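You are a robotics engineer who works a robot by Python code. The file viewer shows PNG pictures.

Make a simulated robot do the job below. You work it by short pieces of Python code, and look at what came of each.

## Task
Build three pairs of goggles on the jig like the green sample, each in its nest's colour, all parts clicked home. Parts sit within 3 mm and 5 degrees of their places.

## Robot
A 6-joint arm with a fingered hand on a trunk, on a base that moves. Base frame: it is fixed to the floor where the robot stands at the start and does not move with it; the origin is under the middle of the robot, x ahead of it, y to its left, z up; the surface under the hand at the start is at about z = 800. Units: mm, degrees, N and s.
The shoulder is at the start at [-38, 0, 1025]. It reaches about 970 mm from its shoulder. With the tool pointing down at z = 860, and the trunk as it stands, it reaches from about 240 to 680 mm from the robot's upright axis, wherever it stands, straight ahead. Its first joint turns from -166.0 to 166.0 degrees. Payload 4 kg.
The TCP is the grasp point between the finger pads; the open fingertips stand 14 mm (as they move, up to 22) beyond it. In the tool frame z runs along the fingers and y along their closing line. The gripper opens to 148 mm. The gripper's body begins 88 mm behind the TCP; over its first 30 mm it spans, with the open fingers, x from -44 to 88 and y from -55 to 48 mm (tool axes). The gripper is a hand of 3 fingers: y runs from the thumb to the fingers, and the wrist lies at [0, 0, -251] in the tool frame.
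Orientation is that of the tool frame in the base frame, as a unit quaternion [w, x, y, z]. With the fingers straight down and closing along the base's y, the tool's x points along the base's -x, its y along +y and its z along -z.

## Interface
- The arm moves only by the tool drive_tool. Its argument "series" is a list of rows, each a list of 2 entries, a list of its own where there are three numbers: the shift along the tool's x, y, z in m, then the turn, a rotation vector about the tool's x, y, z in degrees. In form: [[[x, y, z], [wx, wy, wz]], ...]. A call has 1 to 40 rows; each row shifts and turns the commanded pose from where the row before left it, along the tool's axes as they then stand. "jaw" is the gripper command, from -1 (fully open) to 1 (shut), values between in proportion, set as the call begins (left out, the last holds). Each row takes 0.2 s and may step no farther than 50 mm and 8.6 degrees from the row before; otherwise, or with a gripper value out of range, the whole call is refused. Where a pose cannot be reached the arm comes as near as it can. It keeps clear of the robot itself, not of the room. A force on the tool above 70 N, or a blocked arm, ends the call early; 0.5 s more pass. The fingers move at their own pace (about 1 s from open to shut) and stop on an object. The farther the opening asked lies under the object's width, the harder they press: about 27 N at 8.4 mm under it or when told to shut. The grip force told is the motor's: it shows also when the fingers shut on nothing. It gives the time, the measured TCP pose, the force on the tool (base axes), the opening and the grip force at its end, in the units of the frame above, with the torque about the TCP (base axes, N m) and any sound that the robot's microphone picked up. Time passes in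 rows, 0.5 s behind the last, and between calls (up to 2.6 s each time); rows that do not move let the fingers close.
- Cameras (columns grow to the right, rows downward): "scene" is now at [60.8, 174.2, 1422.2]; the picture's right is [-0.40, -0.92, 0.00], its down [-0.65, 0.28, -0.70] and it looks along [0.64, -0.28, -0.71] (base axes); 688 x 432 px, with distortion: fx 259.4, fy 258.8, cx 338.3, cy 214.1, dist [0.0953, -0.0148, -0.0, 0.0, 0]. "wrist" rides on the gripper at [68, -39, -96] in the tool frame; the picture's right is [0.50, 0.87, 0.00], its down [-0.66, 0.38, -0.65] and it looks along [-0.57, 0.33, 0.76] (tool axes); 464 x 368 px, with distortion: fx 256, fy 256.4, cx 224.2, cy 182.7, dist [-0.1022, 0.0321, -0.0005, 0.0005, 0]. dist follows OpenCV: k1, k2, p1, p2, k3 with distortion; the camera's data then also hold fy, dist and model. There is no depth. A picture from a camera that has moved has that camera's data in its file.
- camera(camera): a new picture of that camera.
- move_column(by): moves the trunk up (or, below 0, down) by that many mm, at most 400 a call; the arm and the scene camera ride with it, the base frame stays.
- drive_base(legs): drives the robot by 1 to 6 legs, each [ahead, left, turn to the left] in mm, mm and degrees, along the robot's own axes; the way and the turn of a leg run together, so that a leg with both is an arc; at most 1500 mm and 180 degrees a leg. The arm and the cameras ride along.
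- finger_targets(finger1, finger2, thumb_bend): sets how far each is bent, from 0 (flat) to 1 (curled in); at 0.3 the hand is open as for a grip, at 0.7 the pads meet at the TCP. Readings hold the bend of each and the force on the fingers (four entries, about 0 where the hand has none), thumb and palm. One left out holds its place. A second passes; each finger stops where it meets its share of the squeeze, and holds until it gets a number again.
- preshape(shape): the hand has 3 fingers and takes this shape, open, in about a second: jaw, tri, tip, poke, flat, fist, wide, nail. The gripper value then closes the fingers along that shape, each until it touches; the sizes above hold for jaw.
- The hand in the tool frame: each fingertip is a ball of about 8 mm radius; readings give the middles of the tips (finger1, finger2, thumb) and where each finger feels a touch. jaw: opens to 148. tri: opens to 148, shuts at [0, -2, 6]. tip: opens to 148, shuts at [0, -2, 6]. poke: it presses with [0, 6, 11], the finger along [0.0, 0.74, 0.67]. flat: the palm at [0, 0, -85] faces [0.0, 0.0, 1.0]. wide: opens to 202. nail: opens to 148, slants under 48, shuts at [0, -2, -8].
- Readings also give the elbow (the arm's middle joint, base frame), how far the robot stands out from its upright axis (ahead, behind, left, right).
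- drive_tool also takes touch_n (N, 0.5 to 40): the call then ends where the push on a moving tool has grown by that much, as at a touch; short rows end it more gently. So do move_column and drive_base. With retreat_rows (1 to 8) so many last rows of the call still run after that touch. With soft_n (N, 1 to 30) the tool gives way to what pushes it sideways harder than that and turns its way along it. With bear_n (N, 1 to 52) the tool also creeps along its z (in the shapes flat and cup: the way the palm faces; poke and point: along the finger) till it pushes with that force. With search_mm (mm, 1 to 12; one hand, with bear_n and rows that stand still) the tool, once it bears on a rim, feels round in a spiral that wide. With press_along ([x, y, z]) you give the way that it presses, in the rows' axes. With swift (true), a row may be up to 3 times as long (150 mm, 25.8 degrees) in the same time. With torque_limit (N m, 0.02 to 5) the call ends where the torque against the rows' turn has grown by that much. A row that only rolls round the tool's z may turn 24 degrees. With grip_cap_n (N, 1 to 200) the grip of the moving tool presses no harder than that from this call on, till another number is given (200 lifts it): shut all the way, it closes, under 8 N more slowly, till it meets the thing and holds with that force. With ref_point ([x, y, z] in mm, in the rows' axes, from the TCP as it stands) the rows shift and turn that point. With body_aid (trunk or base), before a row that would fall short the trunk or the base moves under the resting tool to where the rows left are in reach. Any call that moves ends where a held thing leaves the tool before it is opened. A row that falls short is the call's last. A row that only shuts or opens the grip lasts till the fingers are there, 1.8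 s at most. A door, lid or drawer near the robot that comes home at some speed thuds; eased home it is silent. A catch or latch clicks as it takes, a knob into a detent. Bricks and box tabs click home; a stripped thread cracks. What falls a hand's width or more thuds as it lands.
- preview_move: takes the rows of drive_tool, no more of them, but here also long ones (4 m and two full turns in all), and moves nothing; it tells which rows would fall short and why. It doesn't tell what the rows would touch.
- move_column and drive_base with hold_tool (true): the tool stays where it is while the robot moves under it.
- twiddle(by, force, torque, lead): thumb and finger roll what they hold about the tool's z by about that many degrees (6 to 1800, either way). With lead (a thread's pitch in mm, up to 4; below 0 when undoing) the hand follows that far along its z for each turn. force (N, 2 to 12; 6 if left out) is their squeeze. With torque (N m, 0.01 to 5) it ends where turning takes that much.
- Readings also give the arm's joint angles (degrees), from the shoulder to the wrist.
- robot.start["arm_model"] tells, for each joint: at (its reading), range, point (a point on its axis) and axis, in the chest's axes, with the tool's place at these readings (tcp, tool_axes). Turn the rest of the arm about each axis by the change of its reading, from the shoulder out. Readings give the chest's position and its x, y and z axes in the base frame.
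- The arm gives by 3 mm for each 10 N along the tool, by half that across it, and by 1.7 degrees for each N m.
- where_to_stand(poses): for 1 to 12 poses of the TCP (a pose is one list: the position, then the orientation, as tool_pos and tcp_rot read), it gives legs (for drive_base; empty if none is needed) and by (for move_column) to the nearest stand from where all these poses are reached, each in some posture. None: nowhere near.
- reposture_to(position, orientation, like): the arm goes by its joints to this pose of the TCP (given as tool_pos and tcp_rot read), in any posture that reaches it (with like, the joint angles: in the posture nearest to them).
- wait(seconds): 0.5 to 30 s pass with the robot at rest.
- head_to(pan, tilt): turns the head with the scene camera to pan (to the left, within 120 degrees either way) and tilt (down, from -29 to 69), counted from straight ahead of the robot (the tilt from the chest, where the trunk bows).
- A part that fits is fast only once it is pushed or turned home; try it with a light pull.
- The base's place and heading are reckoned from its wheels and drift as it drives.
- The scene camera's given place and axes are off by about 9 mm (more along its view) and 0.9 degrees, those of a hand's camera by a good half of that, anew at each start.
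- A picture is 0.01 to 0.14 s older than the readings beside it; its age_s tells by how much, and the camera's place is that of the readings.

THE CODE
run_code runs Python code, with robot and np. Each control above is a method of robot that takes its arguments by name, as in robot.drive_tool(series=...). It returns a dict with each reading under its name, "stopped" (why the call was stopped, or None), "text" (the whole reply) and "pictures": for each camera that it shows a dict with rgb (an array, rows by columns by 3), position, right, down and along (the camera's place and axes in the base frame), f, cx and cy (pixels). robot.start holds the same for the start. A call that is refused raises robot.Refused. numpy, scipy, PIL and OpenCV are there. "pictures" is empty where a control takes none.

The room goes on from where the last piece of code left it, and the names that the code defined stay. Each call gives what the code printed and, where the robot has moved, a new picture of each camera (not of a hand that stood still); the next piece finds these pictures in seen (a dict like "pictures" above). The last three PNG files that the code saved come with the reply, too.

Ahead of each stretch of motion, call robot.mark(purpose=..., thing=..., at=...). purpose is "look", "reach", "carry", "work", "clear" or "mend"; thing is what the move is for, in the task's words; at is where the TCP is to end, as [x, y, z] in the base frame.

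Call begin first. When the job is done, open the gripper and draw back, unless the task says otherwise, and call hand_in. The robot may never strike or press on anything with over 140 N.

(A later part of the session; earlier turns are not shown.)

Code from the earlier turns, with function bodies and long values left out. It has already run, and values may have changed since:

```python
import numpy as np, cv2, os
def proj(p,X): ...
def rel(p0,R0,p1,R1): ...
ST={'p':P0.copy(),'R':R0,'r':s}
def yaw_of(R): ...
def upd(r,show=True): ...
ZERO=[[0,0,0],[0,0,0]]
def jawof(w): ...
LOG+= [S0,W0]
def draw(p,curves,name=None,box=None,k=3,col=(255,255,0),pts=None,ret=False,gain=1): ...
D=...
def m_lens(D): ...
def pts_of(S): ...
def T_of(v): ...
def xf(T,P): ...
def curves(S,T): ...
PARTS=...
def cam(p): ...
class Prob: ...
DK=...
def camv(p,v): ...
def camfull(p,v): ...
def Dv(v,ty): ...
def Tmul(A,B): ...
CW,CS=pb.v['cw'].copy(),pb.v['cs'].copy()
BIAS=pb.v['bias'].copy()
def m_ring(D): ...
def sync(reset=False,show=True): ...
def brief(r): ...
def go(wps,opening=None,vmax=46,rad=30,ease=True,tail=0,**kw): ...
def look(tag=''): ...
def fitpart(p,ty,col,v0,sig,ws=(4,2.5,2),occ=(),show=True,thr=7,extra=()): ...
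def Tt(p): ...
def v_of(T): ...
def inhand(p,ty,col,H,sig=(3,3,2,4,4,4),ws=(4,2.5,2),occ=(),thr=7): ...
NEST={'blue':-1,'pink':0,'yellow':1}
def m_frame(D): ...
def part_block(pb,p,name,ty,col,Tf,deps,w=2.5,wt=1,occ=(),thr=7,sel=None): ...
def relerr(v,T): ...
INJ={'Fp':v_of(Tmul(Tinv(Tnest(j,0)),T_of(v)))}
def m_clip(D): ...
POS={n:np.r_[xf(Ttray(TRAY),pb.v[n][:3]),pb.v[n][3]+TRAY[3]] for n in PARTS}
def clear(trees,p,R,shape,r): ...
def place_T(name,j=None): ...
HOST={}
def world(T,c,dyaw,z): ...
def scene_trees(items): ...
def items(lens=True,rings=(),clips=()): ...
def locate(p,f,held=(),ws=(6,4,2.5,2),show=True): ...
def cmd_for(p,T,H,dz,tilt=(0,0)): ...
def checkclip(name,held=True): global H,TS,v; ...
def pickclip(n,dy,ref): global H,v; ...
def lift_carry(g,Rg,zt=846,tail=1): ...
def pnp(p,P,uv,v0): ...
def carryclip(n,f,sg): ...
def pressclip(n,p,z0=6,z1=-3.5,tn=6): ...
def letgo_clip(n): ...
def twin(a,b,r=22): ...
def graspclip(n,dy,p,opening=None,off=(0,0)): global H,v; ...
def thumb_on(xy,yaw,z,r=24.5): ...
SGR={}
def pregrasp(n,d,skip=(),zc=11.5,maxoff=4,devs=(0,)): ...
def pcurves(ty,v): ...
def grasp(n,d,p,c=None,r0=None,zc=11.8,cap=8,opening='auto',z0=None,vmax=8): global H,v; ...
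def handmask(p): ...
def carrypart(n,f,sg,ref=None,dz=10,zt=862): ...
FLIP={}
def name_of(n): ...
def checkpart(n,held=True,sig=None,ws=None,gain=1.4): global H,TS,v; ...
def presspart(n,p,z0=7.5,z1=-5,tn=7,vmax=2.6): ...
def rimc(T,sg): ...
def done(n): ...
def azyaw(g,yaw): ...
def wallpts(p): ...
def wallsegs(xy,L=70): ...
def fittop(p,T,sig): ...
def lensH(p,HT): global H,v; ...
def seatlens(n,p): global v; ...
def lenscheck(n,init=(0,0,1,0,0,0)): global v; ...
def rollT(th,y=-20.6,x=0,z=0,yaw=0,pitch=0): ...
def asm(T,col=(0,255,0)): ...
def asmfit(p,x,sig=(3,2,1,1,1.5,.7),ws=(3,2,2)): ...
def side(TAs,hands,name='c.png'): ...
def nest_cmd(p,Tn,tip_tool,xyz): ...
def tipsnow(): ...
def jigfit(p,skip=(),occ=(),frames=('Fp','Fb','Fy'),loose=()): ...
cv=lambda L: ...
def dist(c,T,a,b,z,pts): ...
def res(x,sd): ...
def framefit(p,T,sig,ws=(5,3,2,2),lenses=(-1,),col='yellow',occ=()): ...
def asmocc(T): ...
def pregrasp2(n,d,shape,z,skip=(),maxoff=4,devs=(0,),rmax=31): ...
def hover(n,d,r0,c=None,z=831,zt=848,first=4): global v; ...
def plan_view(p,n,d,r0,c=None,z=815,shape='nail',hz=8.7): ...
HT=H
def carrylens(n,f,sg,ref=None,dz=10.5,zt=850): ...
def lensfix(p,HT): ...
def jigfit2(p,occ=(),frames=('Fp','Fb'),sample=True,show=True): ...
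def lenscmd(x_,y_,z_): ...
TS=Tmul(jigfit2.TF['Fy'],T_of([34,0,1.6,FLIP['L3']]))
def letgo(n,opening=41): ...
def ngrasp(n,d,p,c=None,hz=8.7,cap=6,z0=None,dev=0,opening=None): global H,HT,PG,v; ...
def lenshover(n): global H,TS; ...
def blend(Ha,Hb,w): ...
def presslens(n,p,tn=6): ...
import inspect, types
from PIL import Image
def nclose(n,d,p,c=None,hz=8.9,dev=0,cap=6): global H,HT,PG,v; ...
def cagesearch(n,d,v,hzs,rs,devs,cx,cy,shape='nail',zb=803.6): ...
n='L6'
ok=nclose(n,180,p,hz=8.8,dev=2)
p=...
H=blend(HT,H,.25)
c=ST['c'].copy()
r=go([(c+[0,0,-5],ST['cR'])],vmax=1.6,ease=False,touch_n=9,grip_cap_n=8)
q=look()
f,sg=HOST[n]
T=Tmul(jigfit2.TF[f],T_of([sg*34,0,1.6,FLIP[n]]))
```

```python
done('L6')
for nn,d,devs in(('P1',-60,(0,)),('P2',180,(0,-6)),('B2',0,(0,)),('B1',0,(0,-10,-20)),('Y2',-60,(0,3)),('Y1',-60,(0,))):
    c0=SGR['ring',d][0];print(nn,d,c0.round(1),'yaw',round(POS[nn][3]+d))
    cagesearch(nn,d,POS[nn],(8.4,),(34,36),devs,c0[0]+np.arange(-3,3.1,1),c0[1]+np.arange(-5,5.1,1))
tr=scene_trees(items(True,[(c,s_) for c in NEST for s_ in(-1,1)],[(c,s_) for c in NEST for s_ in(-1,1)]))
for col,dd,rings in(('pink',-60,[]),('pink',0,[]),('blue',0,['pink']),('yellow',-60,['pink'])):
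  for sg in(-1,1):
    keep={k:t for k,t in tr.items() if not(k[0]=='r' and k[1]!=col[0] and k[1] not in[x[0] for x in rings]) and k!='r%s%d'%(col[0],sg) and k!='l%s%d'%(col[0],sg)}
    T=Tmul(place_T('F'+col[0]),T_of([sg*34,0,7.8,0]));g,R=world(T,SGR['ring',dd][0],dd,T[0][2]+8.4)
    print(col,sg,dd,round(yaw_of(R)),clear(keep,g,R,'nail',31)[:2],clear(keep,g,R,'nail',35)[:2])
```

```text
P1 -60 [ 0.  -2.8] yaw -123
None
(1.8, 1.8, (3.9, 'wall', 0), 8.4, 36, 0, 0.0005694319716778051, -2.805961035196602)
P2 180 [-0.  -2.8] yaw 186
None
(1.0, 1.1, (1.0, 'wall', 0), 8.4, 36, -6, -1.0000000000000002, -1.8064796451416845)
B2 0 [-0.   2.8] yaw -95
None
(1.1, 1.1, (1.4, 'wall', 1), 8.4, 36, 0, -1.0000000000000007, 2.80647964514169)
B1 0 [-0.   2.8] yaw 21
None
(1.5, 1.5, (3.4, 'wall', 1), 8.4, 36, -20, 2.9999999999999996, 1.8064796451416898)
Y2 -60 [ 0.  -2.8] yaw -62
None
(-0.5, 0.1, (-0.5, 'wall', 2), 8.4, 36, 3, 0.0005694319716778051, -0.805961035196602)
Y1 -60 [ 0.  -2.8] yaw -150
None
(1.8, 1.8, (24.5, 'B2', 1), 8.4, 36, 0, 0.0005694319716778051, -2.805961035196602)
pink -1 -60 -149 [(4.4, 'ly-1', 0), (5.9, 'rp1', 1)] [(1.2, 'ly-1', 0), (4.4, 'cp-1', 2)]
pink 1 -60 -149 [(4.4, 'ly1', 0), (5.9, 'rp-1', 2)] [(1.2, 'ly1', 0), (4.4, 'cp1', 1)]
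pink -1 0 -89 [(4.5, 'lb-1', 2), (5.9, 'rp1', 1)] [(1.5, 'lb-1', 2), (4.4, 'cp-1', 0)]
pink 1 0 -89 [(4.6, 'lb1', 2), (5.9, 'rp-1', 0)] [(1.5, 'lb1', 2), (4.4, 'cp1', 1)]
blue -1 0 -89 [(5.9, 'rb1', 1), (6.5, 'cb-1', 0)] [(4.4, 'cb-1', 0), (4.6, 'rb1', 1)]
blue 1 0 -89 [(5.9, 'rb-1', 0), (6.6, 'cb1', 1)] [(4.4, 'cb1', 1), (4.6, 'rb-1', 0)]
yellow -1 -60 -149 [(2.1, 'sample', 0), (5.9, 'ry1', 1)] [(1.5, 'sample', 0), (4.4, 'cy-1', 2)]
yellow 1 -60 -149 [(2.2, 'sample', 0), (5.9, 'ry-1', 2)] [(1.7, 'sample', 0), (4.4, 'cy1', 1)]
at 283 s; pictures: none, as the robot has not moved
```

```python
def letgo2(n,opening):
    "unload the press while the fingers open"
    done(n);robot.mark(purpose='clear',thing=name_of(n),at=list(ST['q']+[0,0,25]))
    dz=float(np.clip(ST['r']['wrist_force'][2]*.33,0,3.5));c=ST['c']+[0,0,dz]
    r=robot.drive_tool(series=[rel(ST['c'],ST['cR'],c,ST['cR']),ZERO],jaw=jawof(opening),grip_cap_n=200);upd(r,False);brief(r);ST['c']=c;sync(bool(r['stopped']));return r
letgo2('L6',43)
n='P1';print(name_of(n));p=hover(n,-60,36,z=832,zt=852)
plan_view(p,n,-60,36,hz=8.4)
```

```text
t 283.9 F [0.4, 0.3, -0.7] T [0.02, 0.02, -0.02] open 44.0 grip 0.0 ff [0.0, 0.2, 0.0] stop None {'stops so far': 1}
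   at [393.9 242.3 820.2] [-88.44  -0.13   0.11] off cmd [ 1.6  1.6 -0.5] [-0.1   0.06 -0.07]
pink ring
   yaw -88 -> -123
t 286.7 F [0.8, 0.1, -0.4] T [0.02, 0.01, 0.01] open 53.9 grip 0.0 ff [0.1, 0.1, 0.1] stop None {'stops so far': 1}
   at [712.6  56.1 832. ] [-122.67   -0.2    -0.03] off cmd [ 0.6 -0.3  0. ] [-0.1  -0.2  -0.03]
   fit ring [712.4   56.1  801.28 -64.43] sd [0.06 0.15 0.2  0.54] rms 1.40 n 86
   tips [[31.4, 17.5, -2.6], [-30.4, 17.8, -3.9], [0.1, -35.6, -3.4]]
   clearance [(5.1, 'wall', 0), (111.3, 'B1', 2), (152.6, 'P2', 1)]
at 287 s; pictures: scene, wrist, a.png, b.png
```

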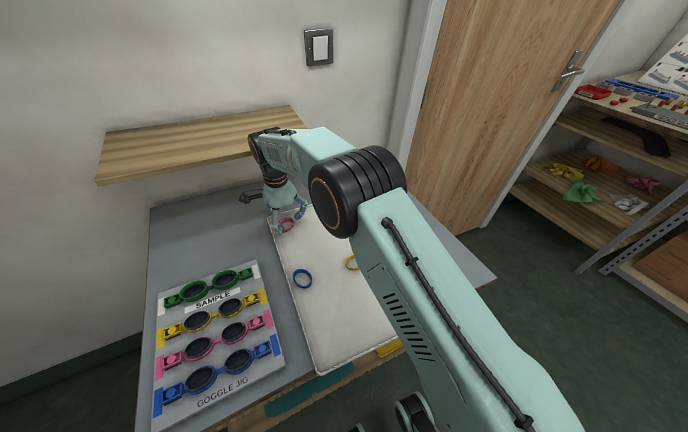

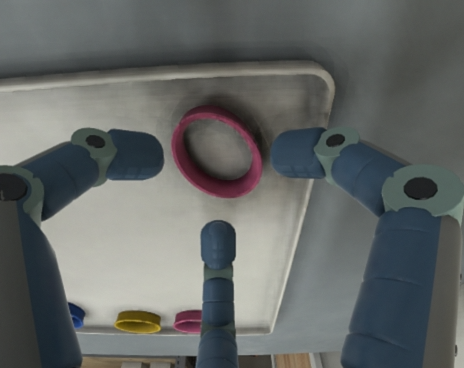

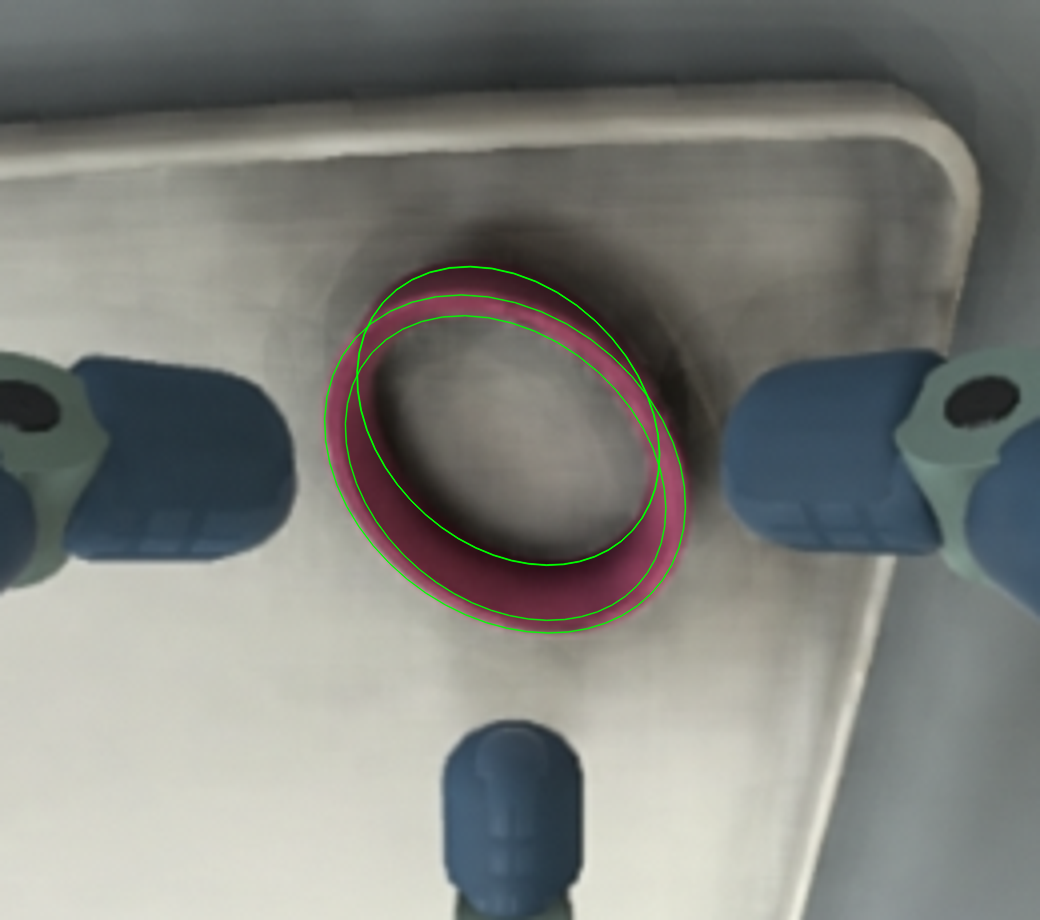

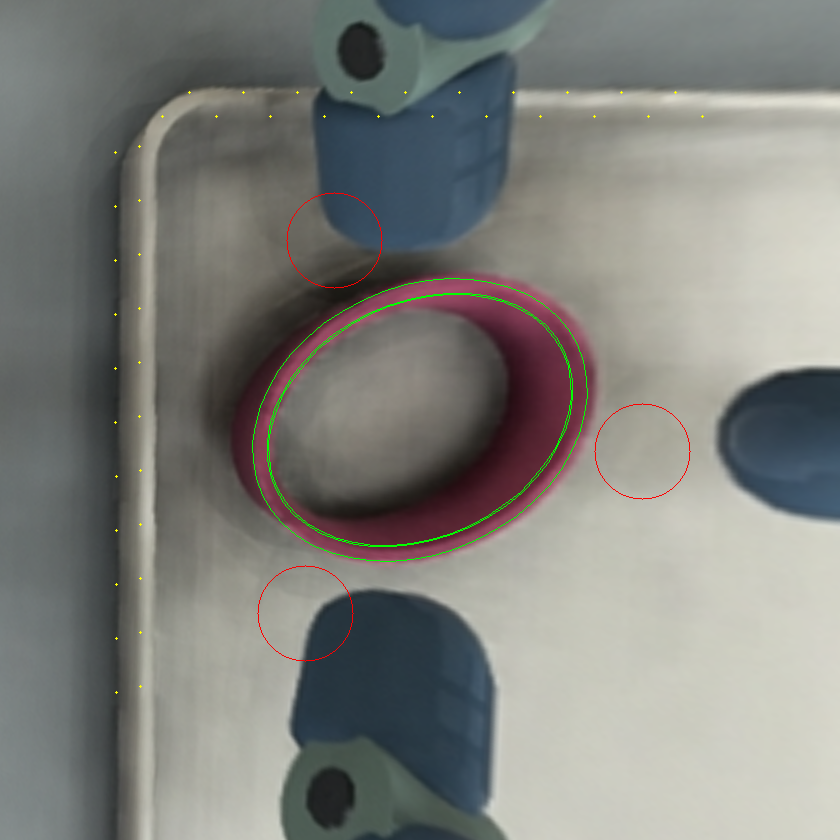

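```python
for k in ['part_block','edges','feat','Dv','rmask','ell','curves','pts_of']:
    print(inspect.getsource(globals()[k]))
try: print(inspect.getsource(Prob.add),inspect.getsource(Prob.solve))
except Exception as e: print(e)
draw(cam(p),[],'a.png',box=(160,95,275,210),k=9,gain=1.7)
```

```text
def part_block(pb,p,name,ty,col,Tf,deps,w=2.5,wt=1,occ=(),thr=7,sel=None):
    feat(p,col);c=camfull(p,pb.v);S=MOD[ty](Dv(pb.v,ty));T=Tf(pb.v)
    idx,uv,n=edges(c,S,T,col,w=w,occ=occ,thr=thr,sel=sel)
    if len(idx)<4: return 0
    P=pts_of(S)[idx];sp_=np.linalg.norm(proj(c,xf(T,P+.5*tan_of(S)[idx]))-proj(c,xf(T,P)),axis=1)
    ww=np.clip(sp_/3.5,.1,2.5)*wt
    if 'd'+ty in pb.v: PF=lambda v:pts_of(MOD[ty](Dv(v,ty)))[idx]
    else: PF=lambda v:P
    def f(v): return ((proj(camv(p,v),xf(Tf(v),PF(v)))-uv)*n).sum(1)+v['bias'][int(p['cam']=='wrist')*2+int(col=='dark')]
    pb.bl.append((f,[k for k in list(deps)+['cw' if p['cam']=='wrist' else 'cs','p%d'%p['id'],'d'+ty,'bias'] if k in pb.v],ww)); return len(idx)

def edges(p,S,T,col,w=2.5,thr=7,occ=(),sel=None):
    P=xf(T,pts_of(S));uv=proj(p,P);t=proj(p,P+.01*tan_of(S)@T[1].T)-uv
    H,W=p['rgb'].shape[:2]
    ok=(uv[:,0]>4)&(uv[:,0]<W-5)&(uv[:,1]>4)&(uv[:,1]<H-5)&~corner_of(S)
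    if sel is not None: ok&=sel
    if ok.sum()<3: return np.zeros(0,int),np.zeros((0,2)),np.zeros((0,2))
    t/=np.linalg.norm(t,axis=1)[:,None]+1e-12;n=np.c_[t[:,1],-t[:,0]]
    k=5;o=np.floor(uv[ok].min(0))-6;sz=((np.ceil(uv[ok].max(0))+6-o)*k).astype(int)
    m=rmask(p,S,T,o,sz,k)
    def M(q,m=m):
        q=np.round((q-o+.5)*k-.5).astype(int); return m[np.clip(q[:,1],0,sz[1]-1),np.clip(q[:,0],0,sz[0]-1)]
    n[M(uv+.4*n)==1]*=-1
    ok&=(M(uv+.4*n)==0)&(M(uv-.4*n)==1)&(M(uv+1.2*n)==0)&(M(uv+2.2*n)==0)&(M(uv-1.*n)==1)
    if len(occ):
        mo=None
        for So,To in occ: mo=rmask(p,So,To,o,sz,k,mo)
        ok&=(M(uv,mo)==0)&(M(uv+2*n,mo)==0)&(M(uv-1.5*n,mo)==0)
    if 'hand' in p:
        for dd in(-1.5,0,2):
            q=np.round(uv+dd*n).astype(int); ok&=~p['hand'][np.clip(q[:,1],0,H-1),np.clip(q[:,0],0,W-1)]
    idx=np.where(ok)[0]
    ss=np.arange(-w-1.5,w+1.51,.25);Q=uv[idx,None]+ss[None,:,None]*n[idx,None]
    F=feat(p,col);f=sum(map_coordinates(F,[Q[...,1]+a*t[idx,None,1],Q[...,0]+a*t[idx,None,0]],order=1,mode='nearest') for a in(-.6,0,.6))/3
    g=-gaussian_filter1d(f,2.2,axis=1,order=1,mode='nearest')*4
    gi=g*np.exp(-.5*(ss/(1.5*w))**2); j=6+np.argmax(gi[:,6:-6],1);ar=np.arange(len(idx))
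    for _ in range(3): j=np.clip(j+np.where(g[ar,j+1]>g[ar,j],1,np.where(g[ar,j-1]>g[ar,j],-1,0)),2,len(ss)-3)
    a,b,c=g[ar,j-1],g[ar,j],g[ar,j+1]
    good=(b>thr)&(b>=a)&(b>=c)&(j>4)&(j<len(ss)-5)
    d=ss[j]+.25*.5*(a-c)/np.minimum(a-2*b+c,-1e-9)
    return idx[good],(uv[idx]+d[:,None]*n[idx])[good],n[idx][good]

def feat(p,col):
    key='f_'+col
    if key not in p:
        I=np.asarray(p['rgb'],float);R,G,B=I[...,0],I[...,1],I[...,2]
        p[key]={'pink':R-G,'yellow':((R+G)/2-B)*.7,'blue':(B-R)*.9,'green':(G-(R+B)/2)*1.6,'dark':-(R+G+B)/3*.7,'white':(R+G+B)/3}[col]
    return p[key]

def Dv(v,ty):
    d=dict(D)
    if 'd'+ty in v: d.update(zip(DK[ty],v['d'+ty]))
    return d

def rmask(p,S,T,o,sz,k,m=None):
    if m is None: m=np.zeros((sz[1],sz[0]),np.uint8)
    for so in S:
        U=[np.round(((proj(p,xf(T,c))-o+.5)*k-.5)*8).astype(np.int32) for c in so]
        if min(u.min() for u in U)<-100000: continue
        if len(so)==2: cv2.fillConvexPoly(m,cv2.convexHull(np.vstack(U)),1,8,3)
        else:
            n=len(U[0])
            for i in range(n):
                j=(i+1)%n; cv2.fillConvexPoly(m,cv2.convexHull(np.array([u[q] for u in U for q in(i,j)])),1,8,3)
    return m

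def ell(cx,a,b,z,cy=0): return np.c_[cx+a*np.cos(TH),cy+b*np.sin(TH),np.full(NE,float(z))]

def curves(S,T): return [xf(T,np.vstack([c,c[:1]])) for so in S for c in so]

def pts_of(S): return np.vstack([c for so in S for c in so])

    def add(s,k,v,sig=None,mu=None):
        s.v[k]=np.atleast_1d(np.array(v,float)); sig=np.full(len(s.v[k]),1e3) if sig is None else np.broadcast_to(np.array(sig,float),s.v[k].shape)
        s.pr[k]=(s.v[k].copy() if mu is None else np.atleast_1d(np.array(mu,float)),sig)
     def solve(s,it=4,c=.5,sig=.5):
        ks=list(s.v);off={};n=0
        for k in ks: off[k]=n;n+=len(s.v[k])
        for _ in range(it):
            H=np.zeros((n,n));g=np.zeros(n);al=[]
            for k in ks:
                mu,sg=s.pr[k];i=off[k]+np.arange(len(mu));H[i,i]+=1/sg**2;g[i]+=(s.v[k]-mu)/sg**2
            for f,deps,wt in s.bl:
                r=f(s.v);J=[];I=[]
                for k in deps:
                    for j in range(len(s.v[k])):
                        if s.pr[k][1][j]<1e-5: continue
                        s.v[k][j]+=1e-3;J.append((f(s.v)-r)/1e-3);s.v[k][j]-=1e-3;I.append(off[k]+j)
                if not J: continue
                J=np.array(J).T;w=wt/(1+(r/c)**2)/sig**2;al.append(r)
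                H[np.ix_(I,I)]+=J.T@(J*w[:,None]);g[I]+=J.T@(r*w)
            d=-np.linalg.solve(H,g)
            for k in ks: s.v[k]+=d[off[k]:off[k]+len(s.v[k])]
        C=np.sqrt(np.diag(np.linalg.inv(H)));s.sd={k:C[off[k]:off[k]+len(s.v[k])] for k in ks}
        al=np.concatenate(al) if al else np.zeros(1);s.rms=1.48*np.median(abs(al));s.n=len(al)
at 287 s; pictures: a.png
```

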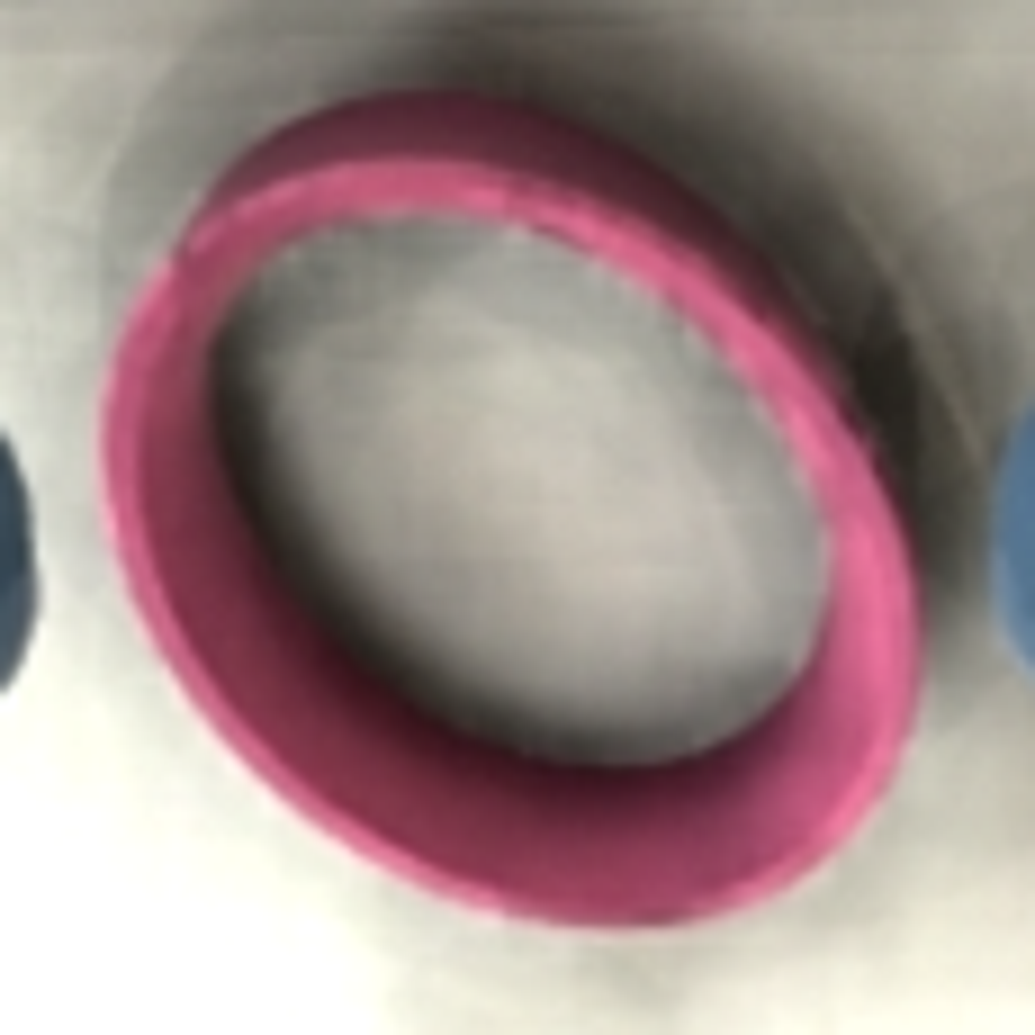

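```python
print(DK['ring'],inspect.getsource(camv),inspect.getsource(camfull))
W=[q for q in LOG if q['cam']=='wrist' and 'q' in q and 'hand' in q]
cand=[]
for q in W:
    if q['id']<60: continue
    for nn in('P1','P2','B1','B2','Y1','Y2'):
        P=xf(T_of(POS[nn]),pts_of(m_ring(D)));uv=proj(cam(q),P)
        ins=(uv[:,0]>5)&(uv[:,0]<458)&(uv[:,1]>5)&(uv[:,1]<362)
        if ins.mean()<.6: continue
        ui=np.round(uv[ins]).astype(int);fr=(~q['hand'][ui[:,1],ui[:,0]]).sum()/len(uv);dd=np.linalg.norm(q['position']-POS[nn][:3])
        if fr>.6 and dd<190: cand.append((q['id'],nn,round(fr,2),round(dd)))
print(cand)
```

```text
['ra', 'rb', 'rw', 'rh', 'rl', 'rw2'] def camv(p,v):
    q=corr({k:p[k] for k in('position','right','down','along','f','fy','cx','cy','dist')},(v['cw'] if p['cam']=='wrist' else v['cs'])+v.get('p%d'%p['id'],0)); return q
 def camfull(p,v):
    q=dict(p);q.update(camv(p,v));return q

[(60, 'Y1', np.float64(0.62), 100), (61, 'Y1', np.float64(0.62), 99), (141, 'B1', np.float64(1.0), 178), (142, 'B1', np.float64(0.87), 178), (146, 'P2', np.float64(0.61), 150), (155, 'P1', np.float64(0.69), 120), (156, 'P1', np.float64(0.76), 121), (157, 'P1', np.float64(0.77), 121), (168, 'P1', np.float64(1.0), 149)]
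at 287 s; pictures: none, as the robot has not moved
```

```python
views=[(LOG[i],nn) for i,nn in((141,'B1'),(146,'P2'),(155,'P1'),(157,'P1'),(168,'P1'),(60,'Y1'),(160,'B2'),(161,'B2'),(163,'B2'))]
def ringshape(views,d0=(27.3,20.3,2.6,12.3,1.8,2.6),zs=None):
    pb=Prob();pb.add('cw',CW,1e-6);pb.add('cs',CS,1e-6);pb.add('bias',BIAS,1e-6);pb.add('dring',d0,3)
    for i,(q,nn) in enumerate(views): pb.add('x%d'%i,np.r_[POS[nn][:2],(zs or {}).get(q['id'],803.2),POS[nn][3]],[4,4,.35 if q['id'] in(zs or {}) else 1.,4])
    for w in(8,6,4,3,2.5,2,2):
        pb.bl=[]
        for i,(q,nn) in enumerate(views): part_block(pb,q,'x%d'%i,'ring',PARTS[nn][1],lambda v,i=i:T_of(v['x%d'%i]),['x%d'%i],w=w,thr=5)
        pb.solve(3,c=max(.5,w/3.5))
    print(pb.v['dring'].round(2),pb.sd['dring'].round(2),round(pb.rms,2),pb.n)
    for i,(q,nn) in enumerate(views): print(q['id'],nn,pb.v['x%d'%i].round(1))
    return pb
print([(i,LOG[i]['cam'],LOG[i]['q'].round(1).tolist()) for i in range(153,169)])
pb=ringshape(views)
Dn=Dv(pb.v,'ring')
ims=[draw(cam(views[i][0]),curves(m_ring(Dn),T_of(pb.v['x%d'%i])),box=tuple(np.r_[proj(cam(views[i][0]),pb.v['x%d'%i][:3]+[0,0,6])-70,proj(cam(views[i][0]),pb.v['x%d'%i][:3]+[0,0,6])+70].astype(int)),k=4,ret=True,col=(0,255,0),gain=1.4)[:556,:556] for i in(0,3,4,8)]
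Image.fromarray(np.vstack([np.hstack(ims[:2]),np.hstack(ims[2:])])).save('a.png')
```

```text
[(153, 'wrist', [731.0, -12.3, 835.9]), (154, 'wrist', [737.4, -19.6, 810.5]), (155, 'wrist', [708.9, -20.2, 812.5]), (156, 'wrist', [711.9, -18.7, 810.7]), (157, 'wrist', [711.7, -18.8, 810.9]), (158, 'wrist', [387.1, 306.9, 834.2]), (159, 'wrist', [390.9, 305.9, 820.9]), (160, 'wrist', [434.7, -198.3, 826.6]), (161, 'wrist', [433.5, -199.4, 815.6]), (162, 'wrist', [432.5, -177.2, 810.6]), (163, 'wrist', [430.1, -184.6, 812.9]), (164, 'wrist', [430.1, -184.8, 813.0]), (165, 'wrist', [391.7, 243.6, 833.1]), (166, 'wrist', [392.3, 240.7, 823.6]), (167, 'wrist', [393.8, 240.9, 821.7]), (168, 'wrist', [712.6, 56.1, 832.0])]
[27.84 20.81  2.98 11.53  1.61  3.13] [0.1  0.08 0.06 0.07 0.06 0.07] 0.19 545
141 B1 [515.   66.7 804.2  20.4]
146 P2 [ 671.4 -190.9  803.     9.4]
155 P1 [715.1  58.  803.9 -62. ]
157 P1 [712.7  58.  804.  -62.3]
168 P1 [712.7  56.2 802.5 -64.1]
60 Y1 [504.8 -78.7 803.3 -89.8]
160 B2 [ 507.7 -173.1  802.   -94. ]
161 B2 [ 508.7 -174.6  803.1  -94. ]
163 B2 [ 508.7 -175.   803.5  -93.7]
at 287 s; pictures: a.png
```

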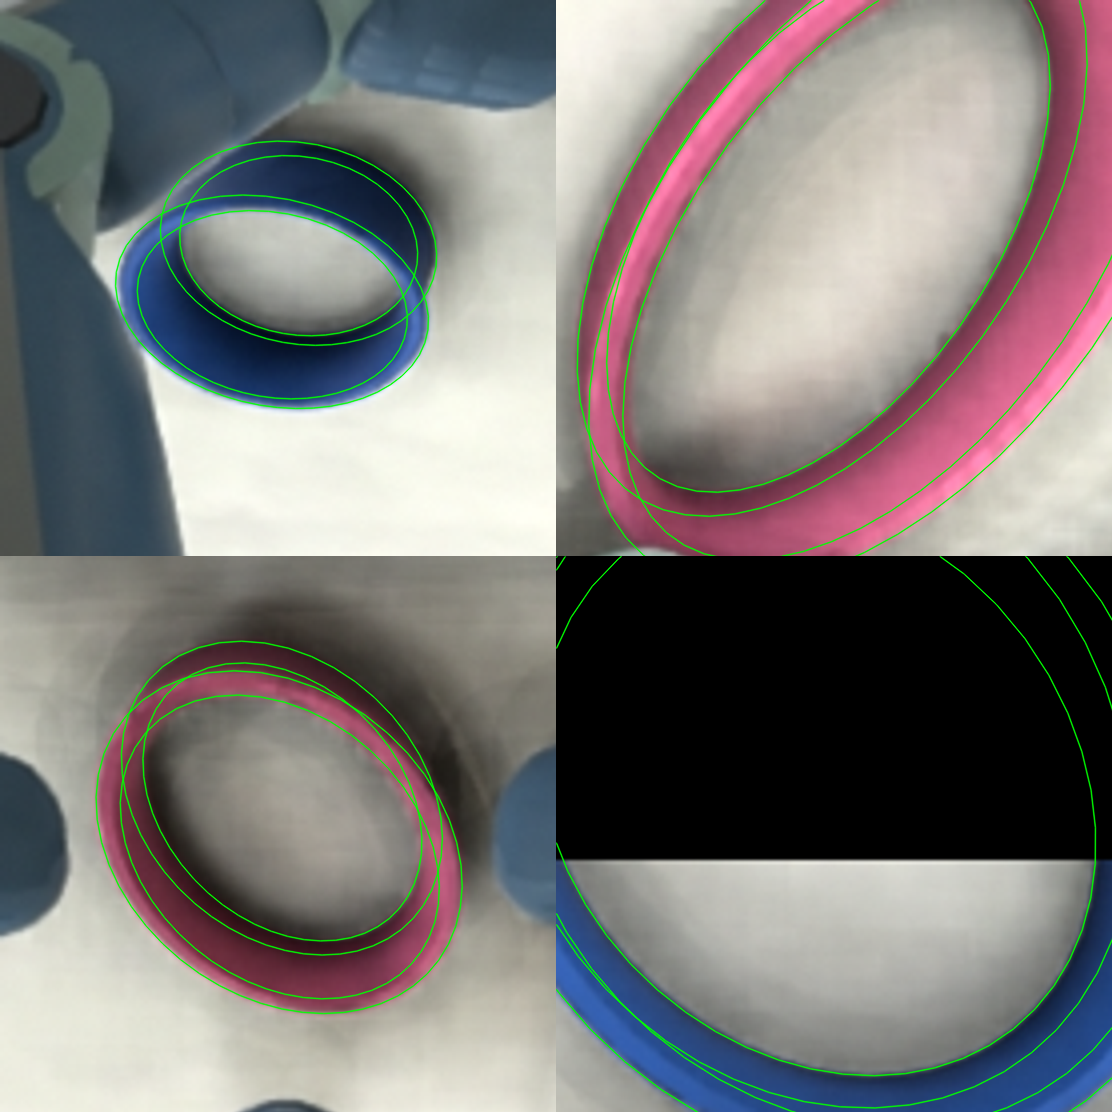

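```python
D.update(zip(DK['ring'],pb.v['dring']))
p=look();v=fitpart(p,'ring','pink',[712.7,56.2,802.7,-64.1],[3,3,.7,3],ws=(4,3,2));POS[n]=v
ok=ngrasp(n,-60,p,hz=7.4,z0=11);print(ok)
```

```text
   fit ring [712.69  56.14 802.42 -64.16] sd [0.04 0.11 0.15 0.37] rms 0.27 n 76
t 288.0 F [0.0, 0.3, 0.1] T [0.01, -0.01, 0.05] open 53.9 grip 0.1 ff [0.1, 0.0, 0.0] stop None {'stops so far': 1}
   at [709.1  55.1 811.5] [-123.99   -0.03   -0.14] off cmd [-0.4 -0.2  1.7] [ 0.07 -0.03 -0.14]
   fit ring [712.73  56.28 804.57 -65.36] sd [0.04 0.1  0.12 0.37] rms 0.44 n 59
   before [3.1 2.3 6.9]
t 289.1 F [-0.7, -0.2, -0.4] T [0.03, 0.0, 0.01] open 46.3 grip 6.5 ff [4.3, 3.4, 2.5] stop None {'mean force': [-0.12, 0.08, -0.2], 'touch': [[21.4, 12.5, -5.1], [-19.9, 12.1, -5.9], [2.2, -25.0, -4.6]], 'stops so far': 1}
   at [709.3  55.2 811.7] [-123.98    0.01   -0.13] off cmd [-0.3 -0.1  1.9] [ 0.08  0.01 -0.13]
   fit ring [711.46  55.87 804.77 -66.09   0.57  -0.81] sd [0.05 0.13 0.13 0.49 0.23 0.17] rms 0.36 n 47
   in hand [1.81 1.41 6.91] angles [57.88  0.61 -0.69]
   tips [[25.4, 15.1, -8.2], [-26.3, 14.1, -7.9], [-0.6, -31.0, -6.5]]
True
at 289 s; pictures: scene, wrist, c.png
```

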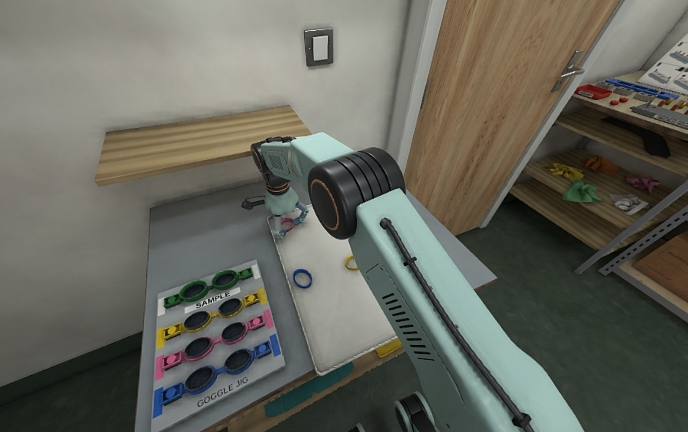

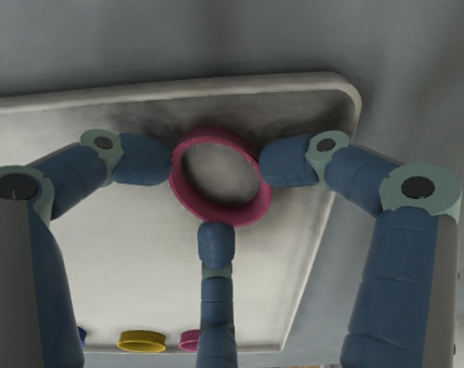

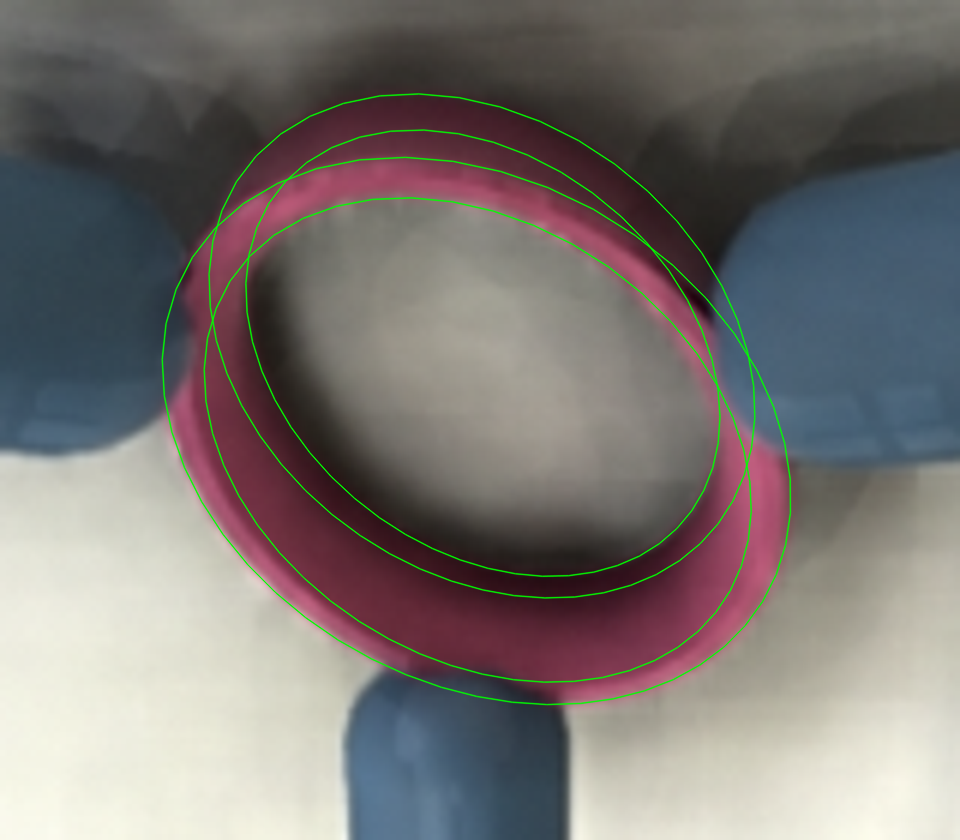

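```python
def ringhover(n,show=True,sig=(.6,.6,.4,1.2,.8,.8)):
    global H,TS,v
    f,sg=HOST[n];col=PARTS[n][1];p=look();T=Tmul(Tt(p),H)
    j=jigfit2(p,occ=[(m_ring(D),T)],frames=('Fp','Fb','Fy'));Tf=jigfit2.TF[f];TS=Tmul(Tf,T_of([sg*34,0,7.5,FLIP[n]]))
    same=[(m_frame(D),Tf)]+[(m_clip(D),Tmul(Tf,T_of([s_*80.8,0,4.4,0]))) for s_ in(-1,1)]+[(m_ring(D),Tmul(Tf,T_of([HOST[k][1]*34,0,7.5,0]))) for k in INJ if PARTS[k][0]=='ring' and HOST[k][0]==f and k!=n]
    H,v=inhand(p,'ring',col,H,sig,ws=(3.5,2.5,2),occ=same);e=relerr(v,TS)
    draw(cam(p),pcurves('ring',v)+[(c,(255,255,0)) for c in curves(m_lens(D),Tmul(Tf,T_of([sg*34,0,1.6,0])))[1:]+curves(m_frame(D),Tf)[:0]],'a.png',box=(130,90,310,260),k=6,col=(0,255,0),gain=1.5);return p,e
r=carrylens(n,'Fp',-1,dz=11,zt=852)
if not r['stopped']: p,e=ringhover(n)
```

```text
yaw -123 -> -147
t 292.3 F [0.2, 0.1, 0.4] T [-0.03, -0.01, 0.0] open 40.6 grip 5.5 ff [7.8, 5.0, 4.0] stop None {'touch': [[21.9, 11.3, -1.0], [-17.5, 14.2, -0.9], [4.2, -25.6, -0.2]], 'stops so far': 1}
   at [442.8 309.6 838.6] [-146.55   -0.45    0.39] off cmd [-0.5  1.1  0.7] [ 0.14  0.18 -0.29]
   jig [445.93 273.92 812.36 -88.82  -0.24  -0.06] {'Fp': [-0.07, -0.27, 0.02], 'Fb': [0.08, -0.23, -0.11], 'Fy': [0.56, -0.03, 0.01]} 0.27 251
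   fit ring [446.62 311.55 830.27 -88.65   0.52   0.69] sd [0.14 0.2  0.26 0.75 0.41 0.27] rms 0.35 n 35
   in hand [4.27 0.58 8.32] angles [57.91  0.96  0.29]
   part in its place: along -3.52 across 1.68 up 10.26 yaw 0.16 tilt 0.8 0.7
at 292 s; pictures: scene, wrist, a.png
```

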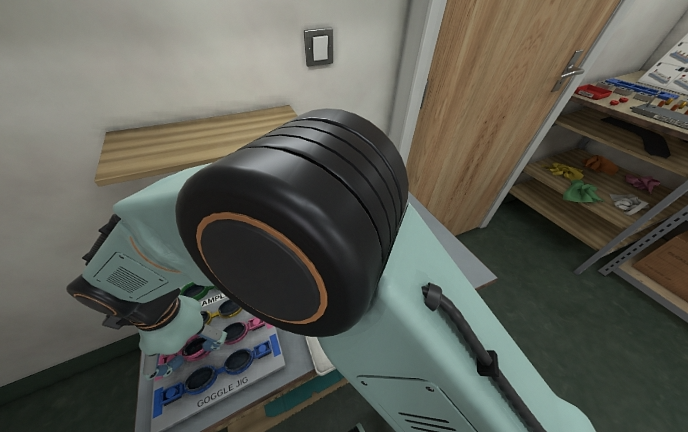

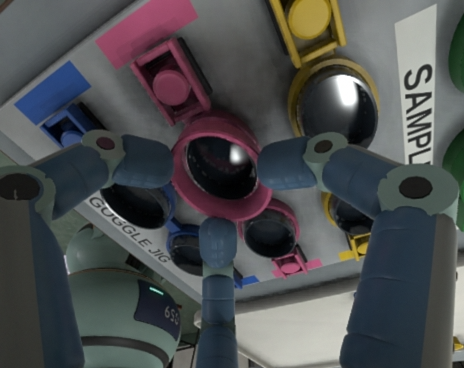

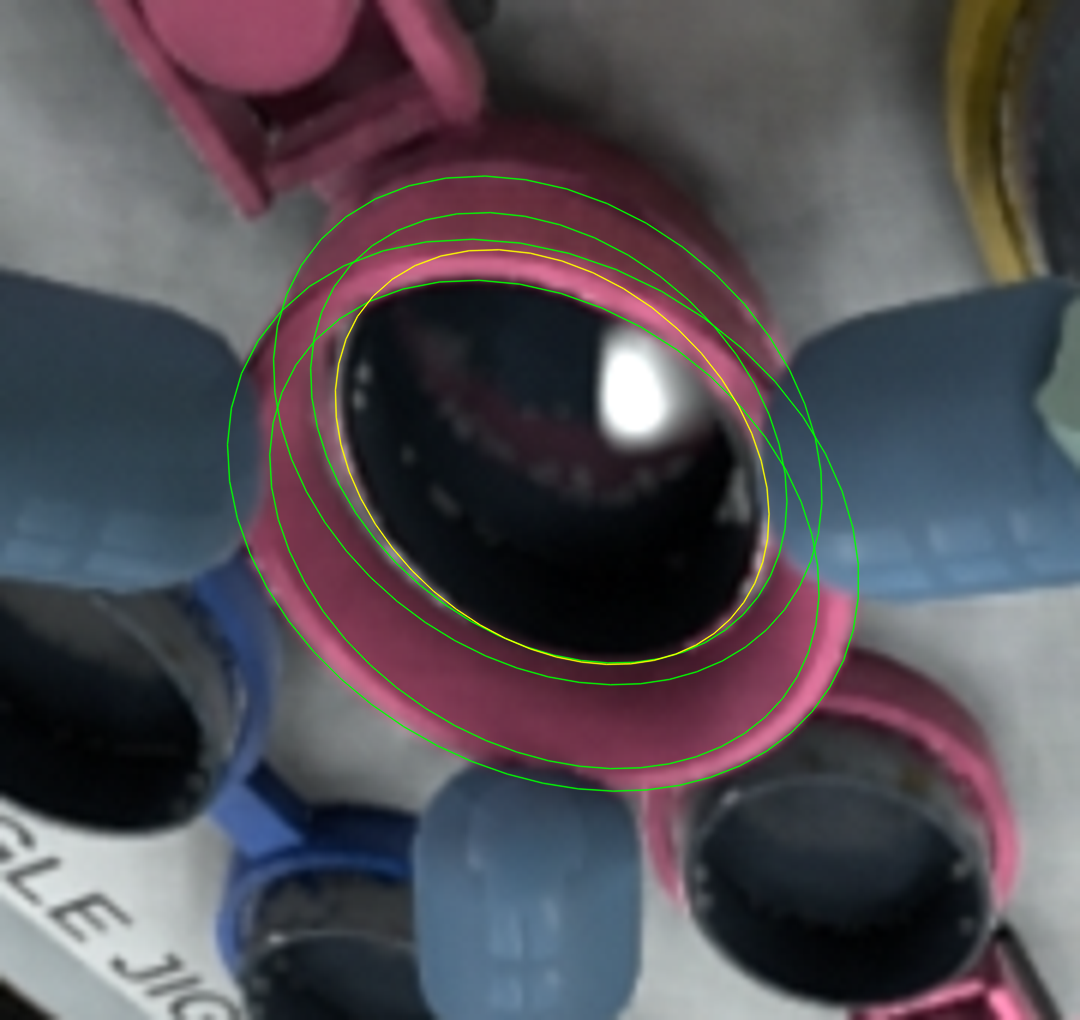

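```python
print(ST['r']['fingertips'],ST['r']['bend'])
Hs=H
for z0 in (8,10,12):
    H=(np.r_[Hs[0][:2],z0],Hs[1]);p,e=ringhover(n,sig=(3,3,3,3,3,3))
w0=robot.camera(camera='wrist');print({k:w0.get(k) for k in('opening','finger forces','touch','time')})
```

```text
[[24.9, 13.6, -8.1], [-23.4, 14.0, -8.3], [-0.1, -30.1, -6.9]] [0.63, 0.64, 0.52]
   jig [445.93 273.91 812.35 -88.83  -0.24  -0.04] {'Fp': [0.01, -0.29, -0.0], 'Fb': [0.06, -0.24, -0.11], 'Fy': [0.55, -0.03, 0.02]} 0.29 245
   fit ring [446.63 311.58 830.25 -88.96   0.66   0.79] sd [0.27 0.41 0.54 1.42 0.74 0.43] rms 0.32 n 35
   in hand [4.3  0.56 8.34] angles [57.6   1.1   0.39]
   part in its place: along -3.65 across 1.69 up 10.23 yaw -0.12 tilt 0.9 0.8
   jig [445.94 273.91 812.38 -88.82  -0.24  -0.05] {'Fp': [0.02, -0.3, -0.02], 'Fb': [-0.01, -0.09, -0.15], 'Fy': [0.55, -0.04, 0.02]} 0.3 259
   fit ring [446.63 311.58 830.25 -89.07   0.76   0.77] sd [0.29 0.42 0.56 1.47 0.77 0.44] rms 0.30 n 34
   in hand [4.3  0.56 8.34] angles [57.49  1.2   0.37]
   part in its place: along -3.65 across 1.68 up 10.21 yaw -0.22 tilt 1.0 0.8
   jig [445.93 273.93 812.38 -88.82  -0.21  -0.06] {'Fp': [-0.0, -0.26, -0.01], 'Fb': [0.1, -0.06, -0.18], 'Fy': [0.6, -0.02, 0.02]} 0.29 245
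   fit ring [446.38 311.22 829.8  -88.24   0.42   0.34] sd [0.3  0.44 0.59 1.53 0.76 0.47] rms 0.35 n 32
   in hand [3.9  0.73 8.79] angles [58.32  0.86 -0.06]
   part in its place: along -3.25 across 1.40 up 9.76 yaw 0.60 tilt 0.6 0.4
{'opening': None, 'finger forces': None, 'touch': None, 'time': None}
at 292 s; pictures: a.png
```

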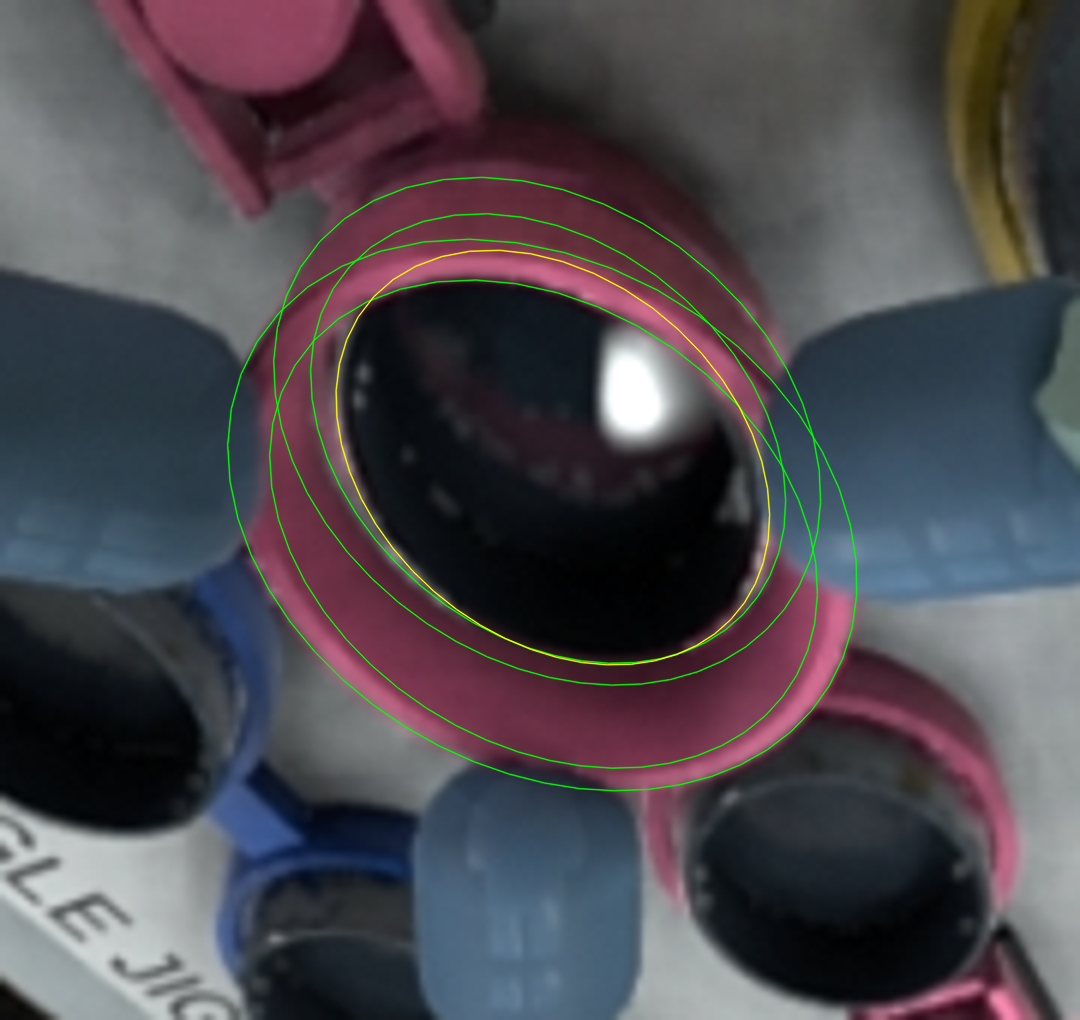

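```python
H=(np.array([3.3,1.2,9.7]),H[1]);p,e=ringhover(n,sig=(2,2,.05,1.5,.5,.5))
def lowerring(n,p,z0=9.5,z1=-4,tn=3,vmax=2.6,**kw):
    g,Rg=cmd_for(p,TS,H,0);robot.mark(purpose='work',thing=name_of(n),at=list(g))
    r=go([(g+[0,0,z0],Rg),(g+[0,0,z1],Rg)],vmax=vmax,ease=False,rad=1,touch_n=tn,**kw);print('HEARD',r.get('heard'));return r
r=lowerring(n,p)
p,e=ringhover(n,sig=(1,1,1,1.5,1,1))
```

```text
jig [445.93 273.92 812.35 -88.82  -0.24  -0.04] {'Fp': [0.01, -0.34, -0.0], 'Fb': [0.13, -0.19, -0.13], 'Fy': [0.59, -0.02, 0.01]} 0.3 248
   fit ring [445.94 310.53 828.9  -87.39  -0.1   -0.24] sd [0.07 0.09 0.05 0.73 0.32 0.24] rms 0.42 n 33
   in hand [3.15 1.07 9.68] angles [59.16  0.34 -0.65]
   part in its place: along -2.60 across 1.02 up 8.88 yaw 1.43 tilt 0.1 -0.2
t 293.7 F [0.4, 0.9, -0.7] T [0.0, 0.02, 0.0] open 40.6 grip 5.9 ff [7.6, 5.4, 4.5] stop stopped in row 4: the force on the tool changed by as much as was asked; the commanded pose now lies on the row's line, as far along as the tool got {'touch': [[21.7, 10.2, -1.4], [-18.6, 13.4, -1.6], [3.1, -25.1, -1.8]], 'stops so far': 1}
   at [443.5 306.7 835.2] [-147.89   -0.75    0.62] off cmd [0. 0. 0.] [0. 0. 0.]
HEARD None
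   jig [447.28 274.08 812.09 -88.76   0.05   0.09] {'Fp': [-0.09, -0.46, -0.01], 'Fb': [-0.03, -0.13, -0.14], 'Fy': [0.49, -0.17, 0.05]} 0.23 230
   fit ring [446.31 307.65 825.83 -89.38  -1.37  -0.16] sd [0.2  0.3  0.37 0.95 0.5  0.37] rms 0.23 n 29
   in hand [2.94 0.89 9.38] angles [58.51 -0.63 -0.79]
   part in its place: along 0.48 across 0.22 up 6.00 yaw -0.61 tilt -1.4 -0.2
at 294 s; pictures: scene, wrist, a.png
```

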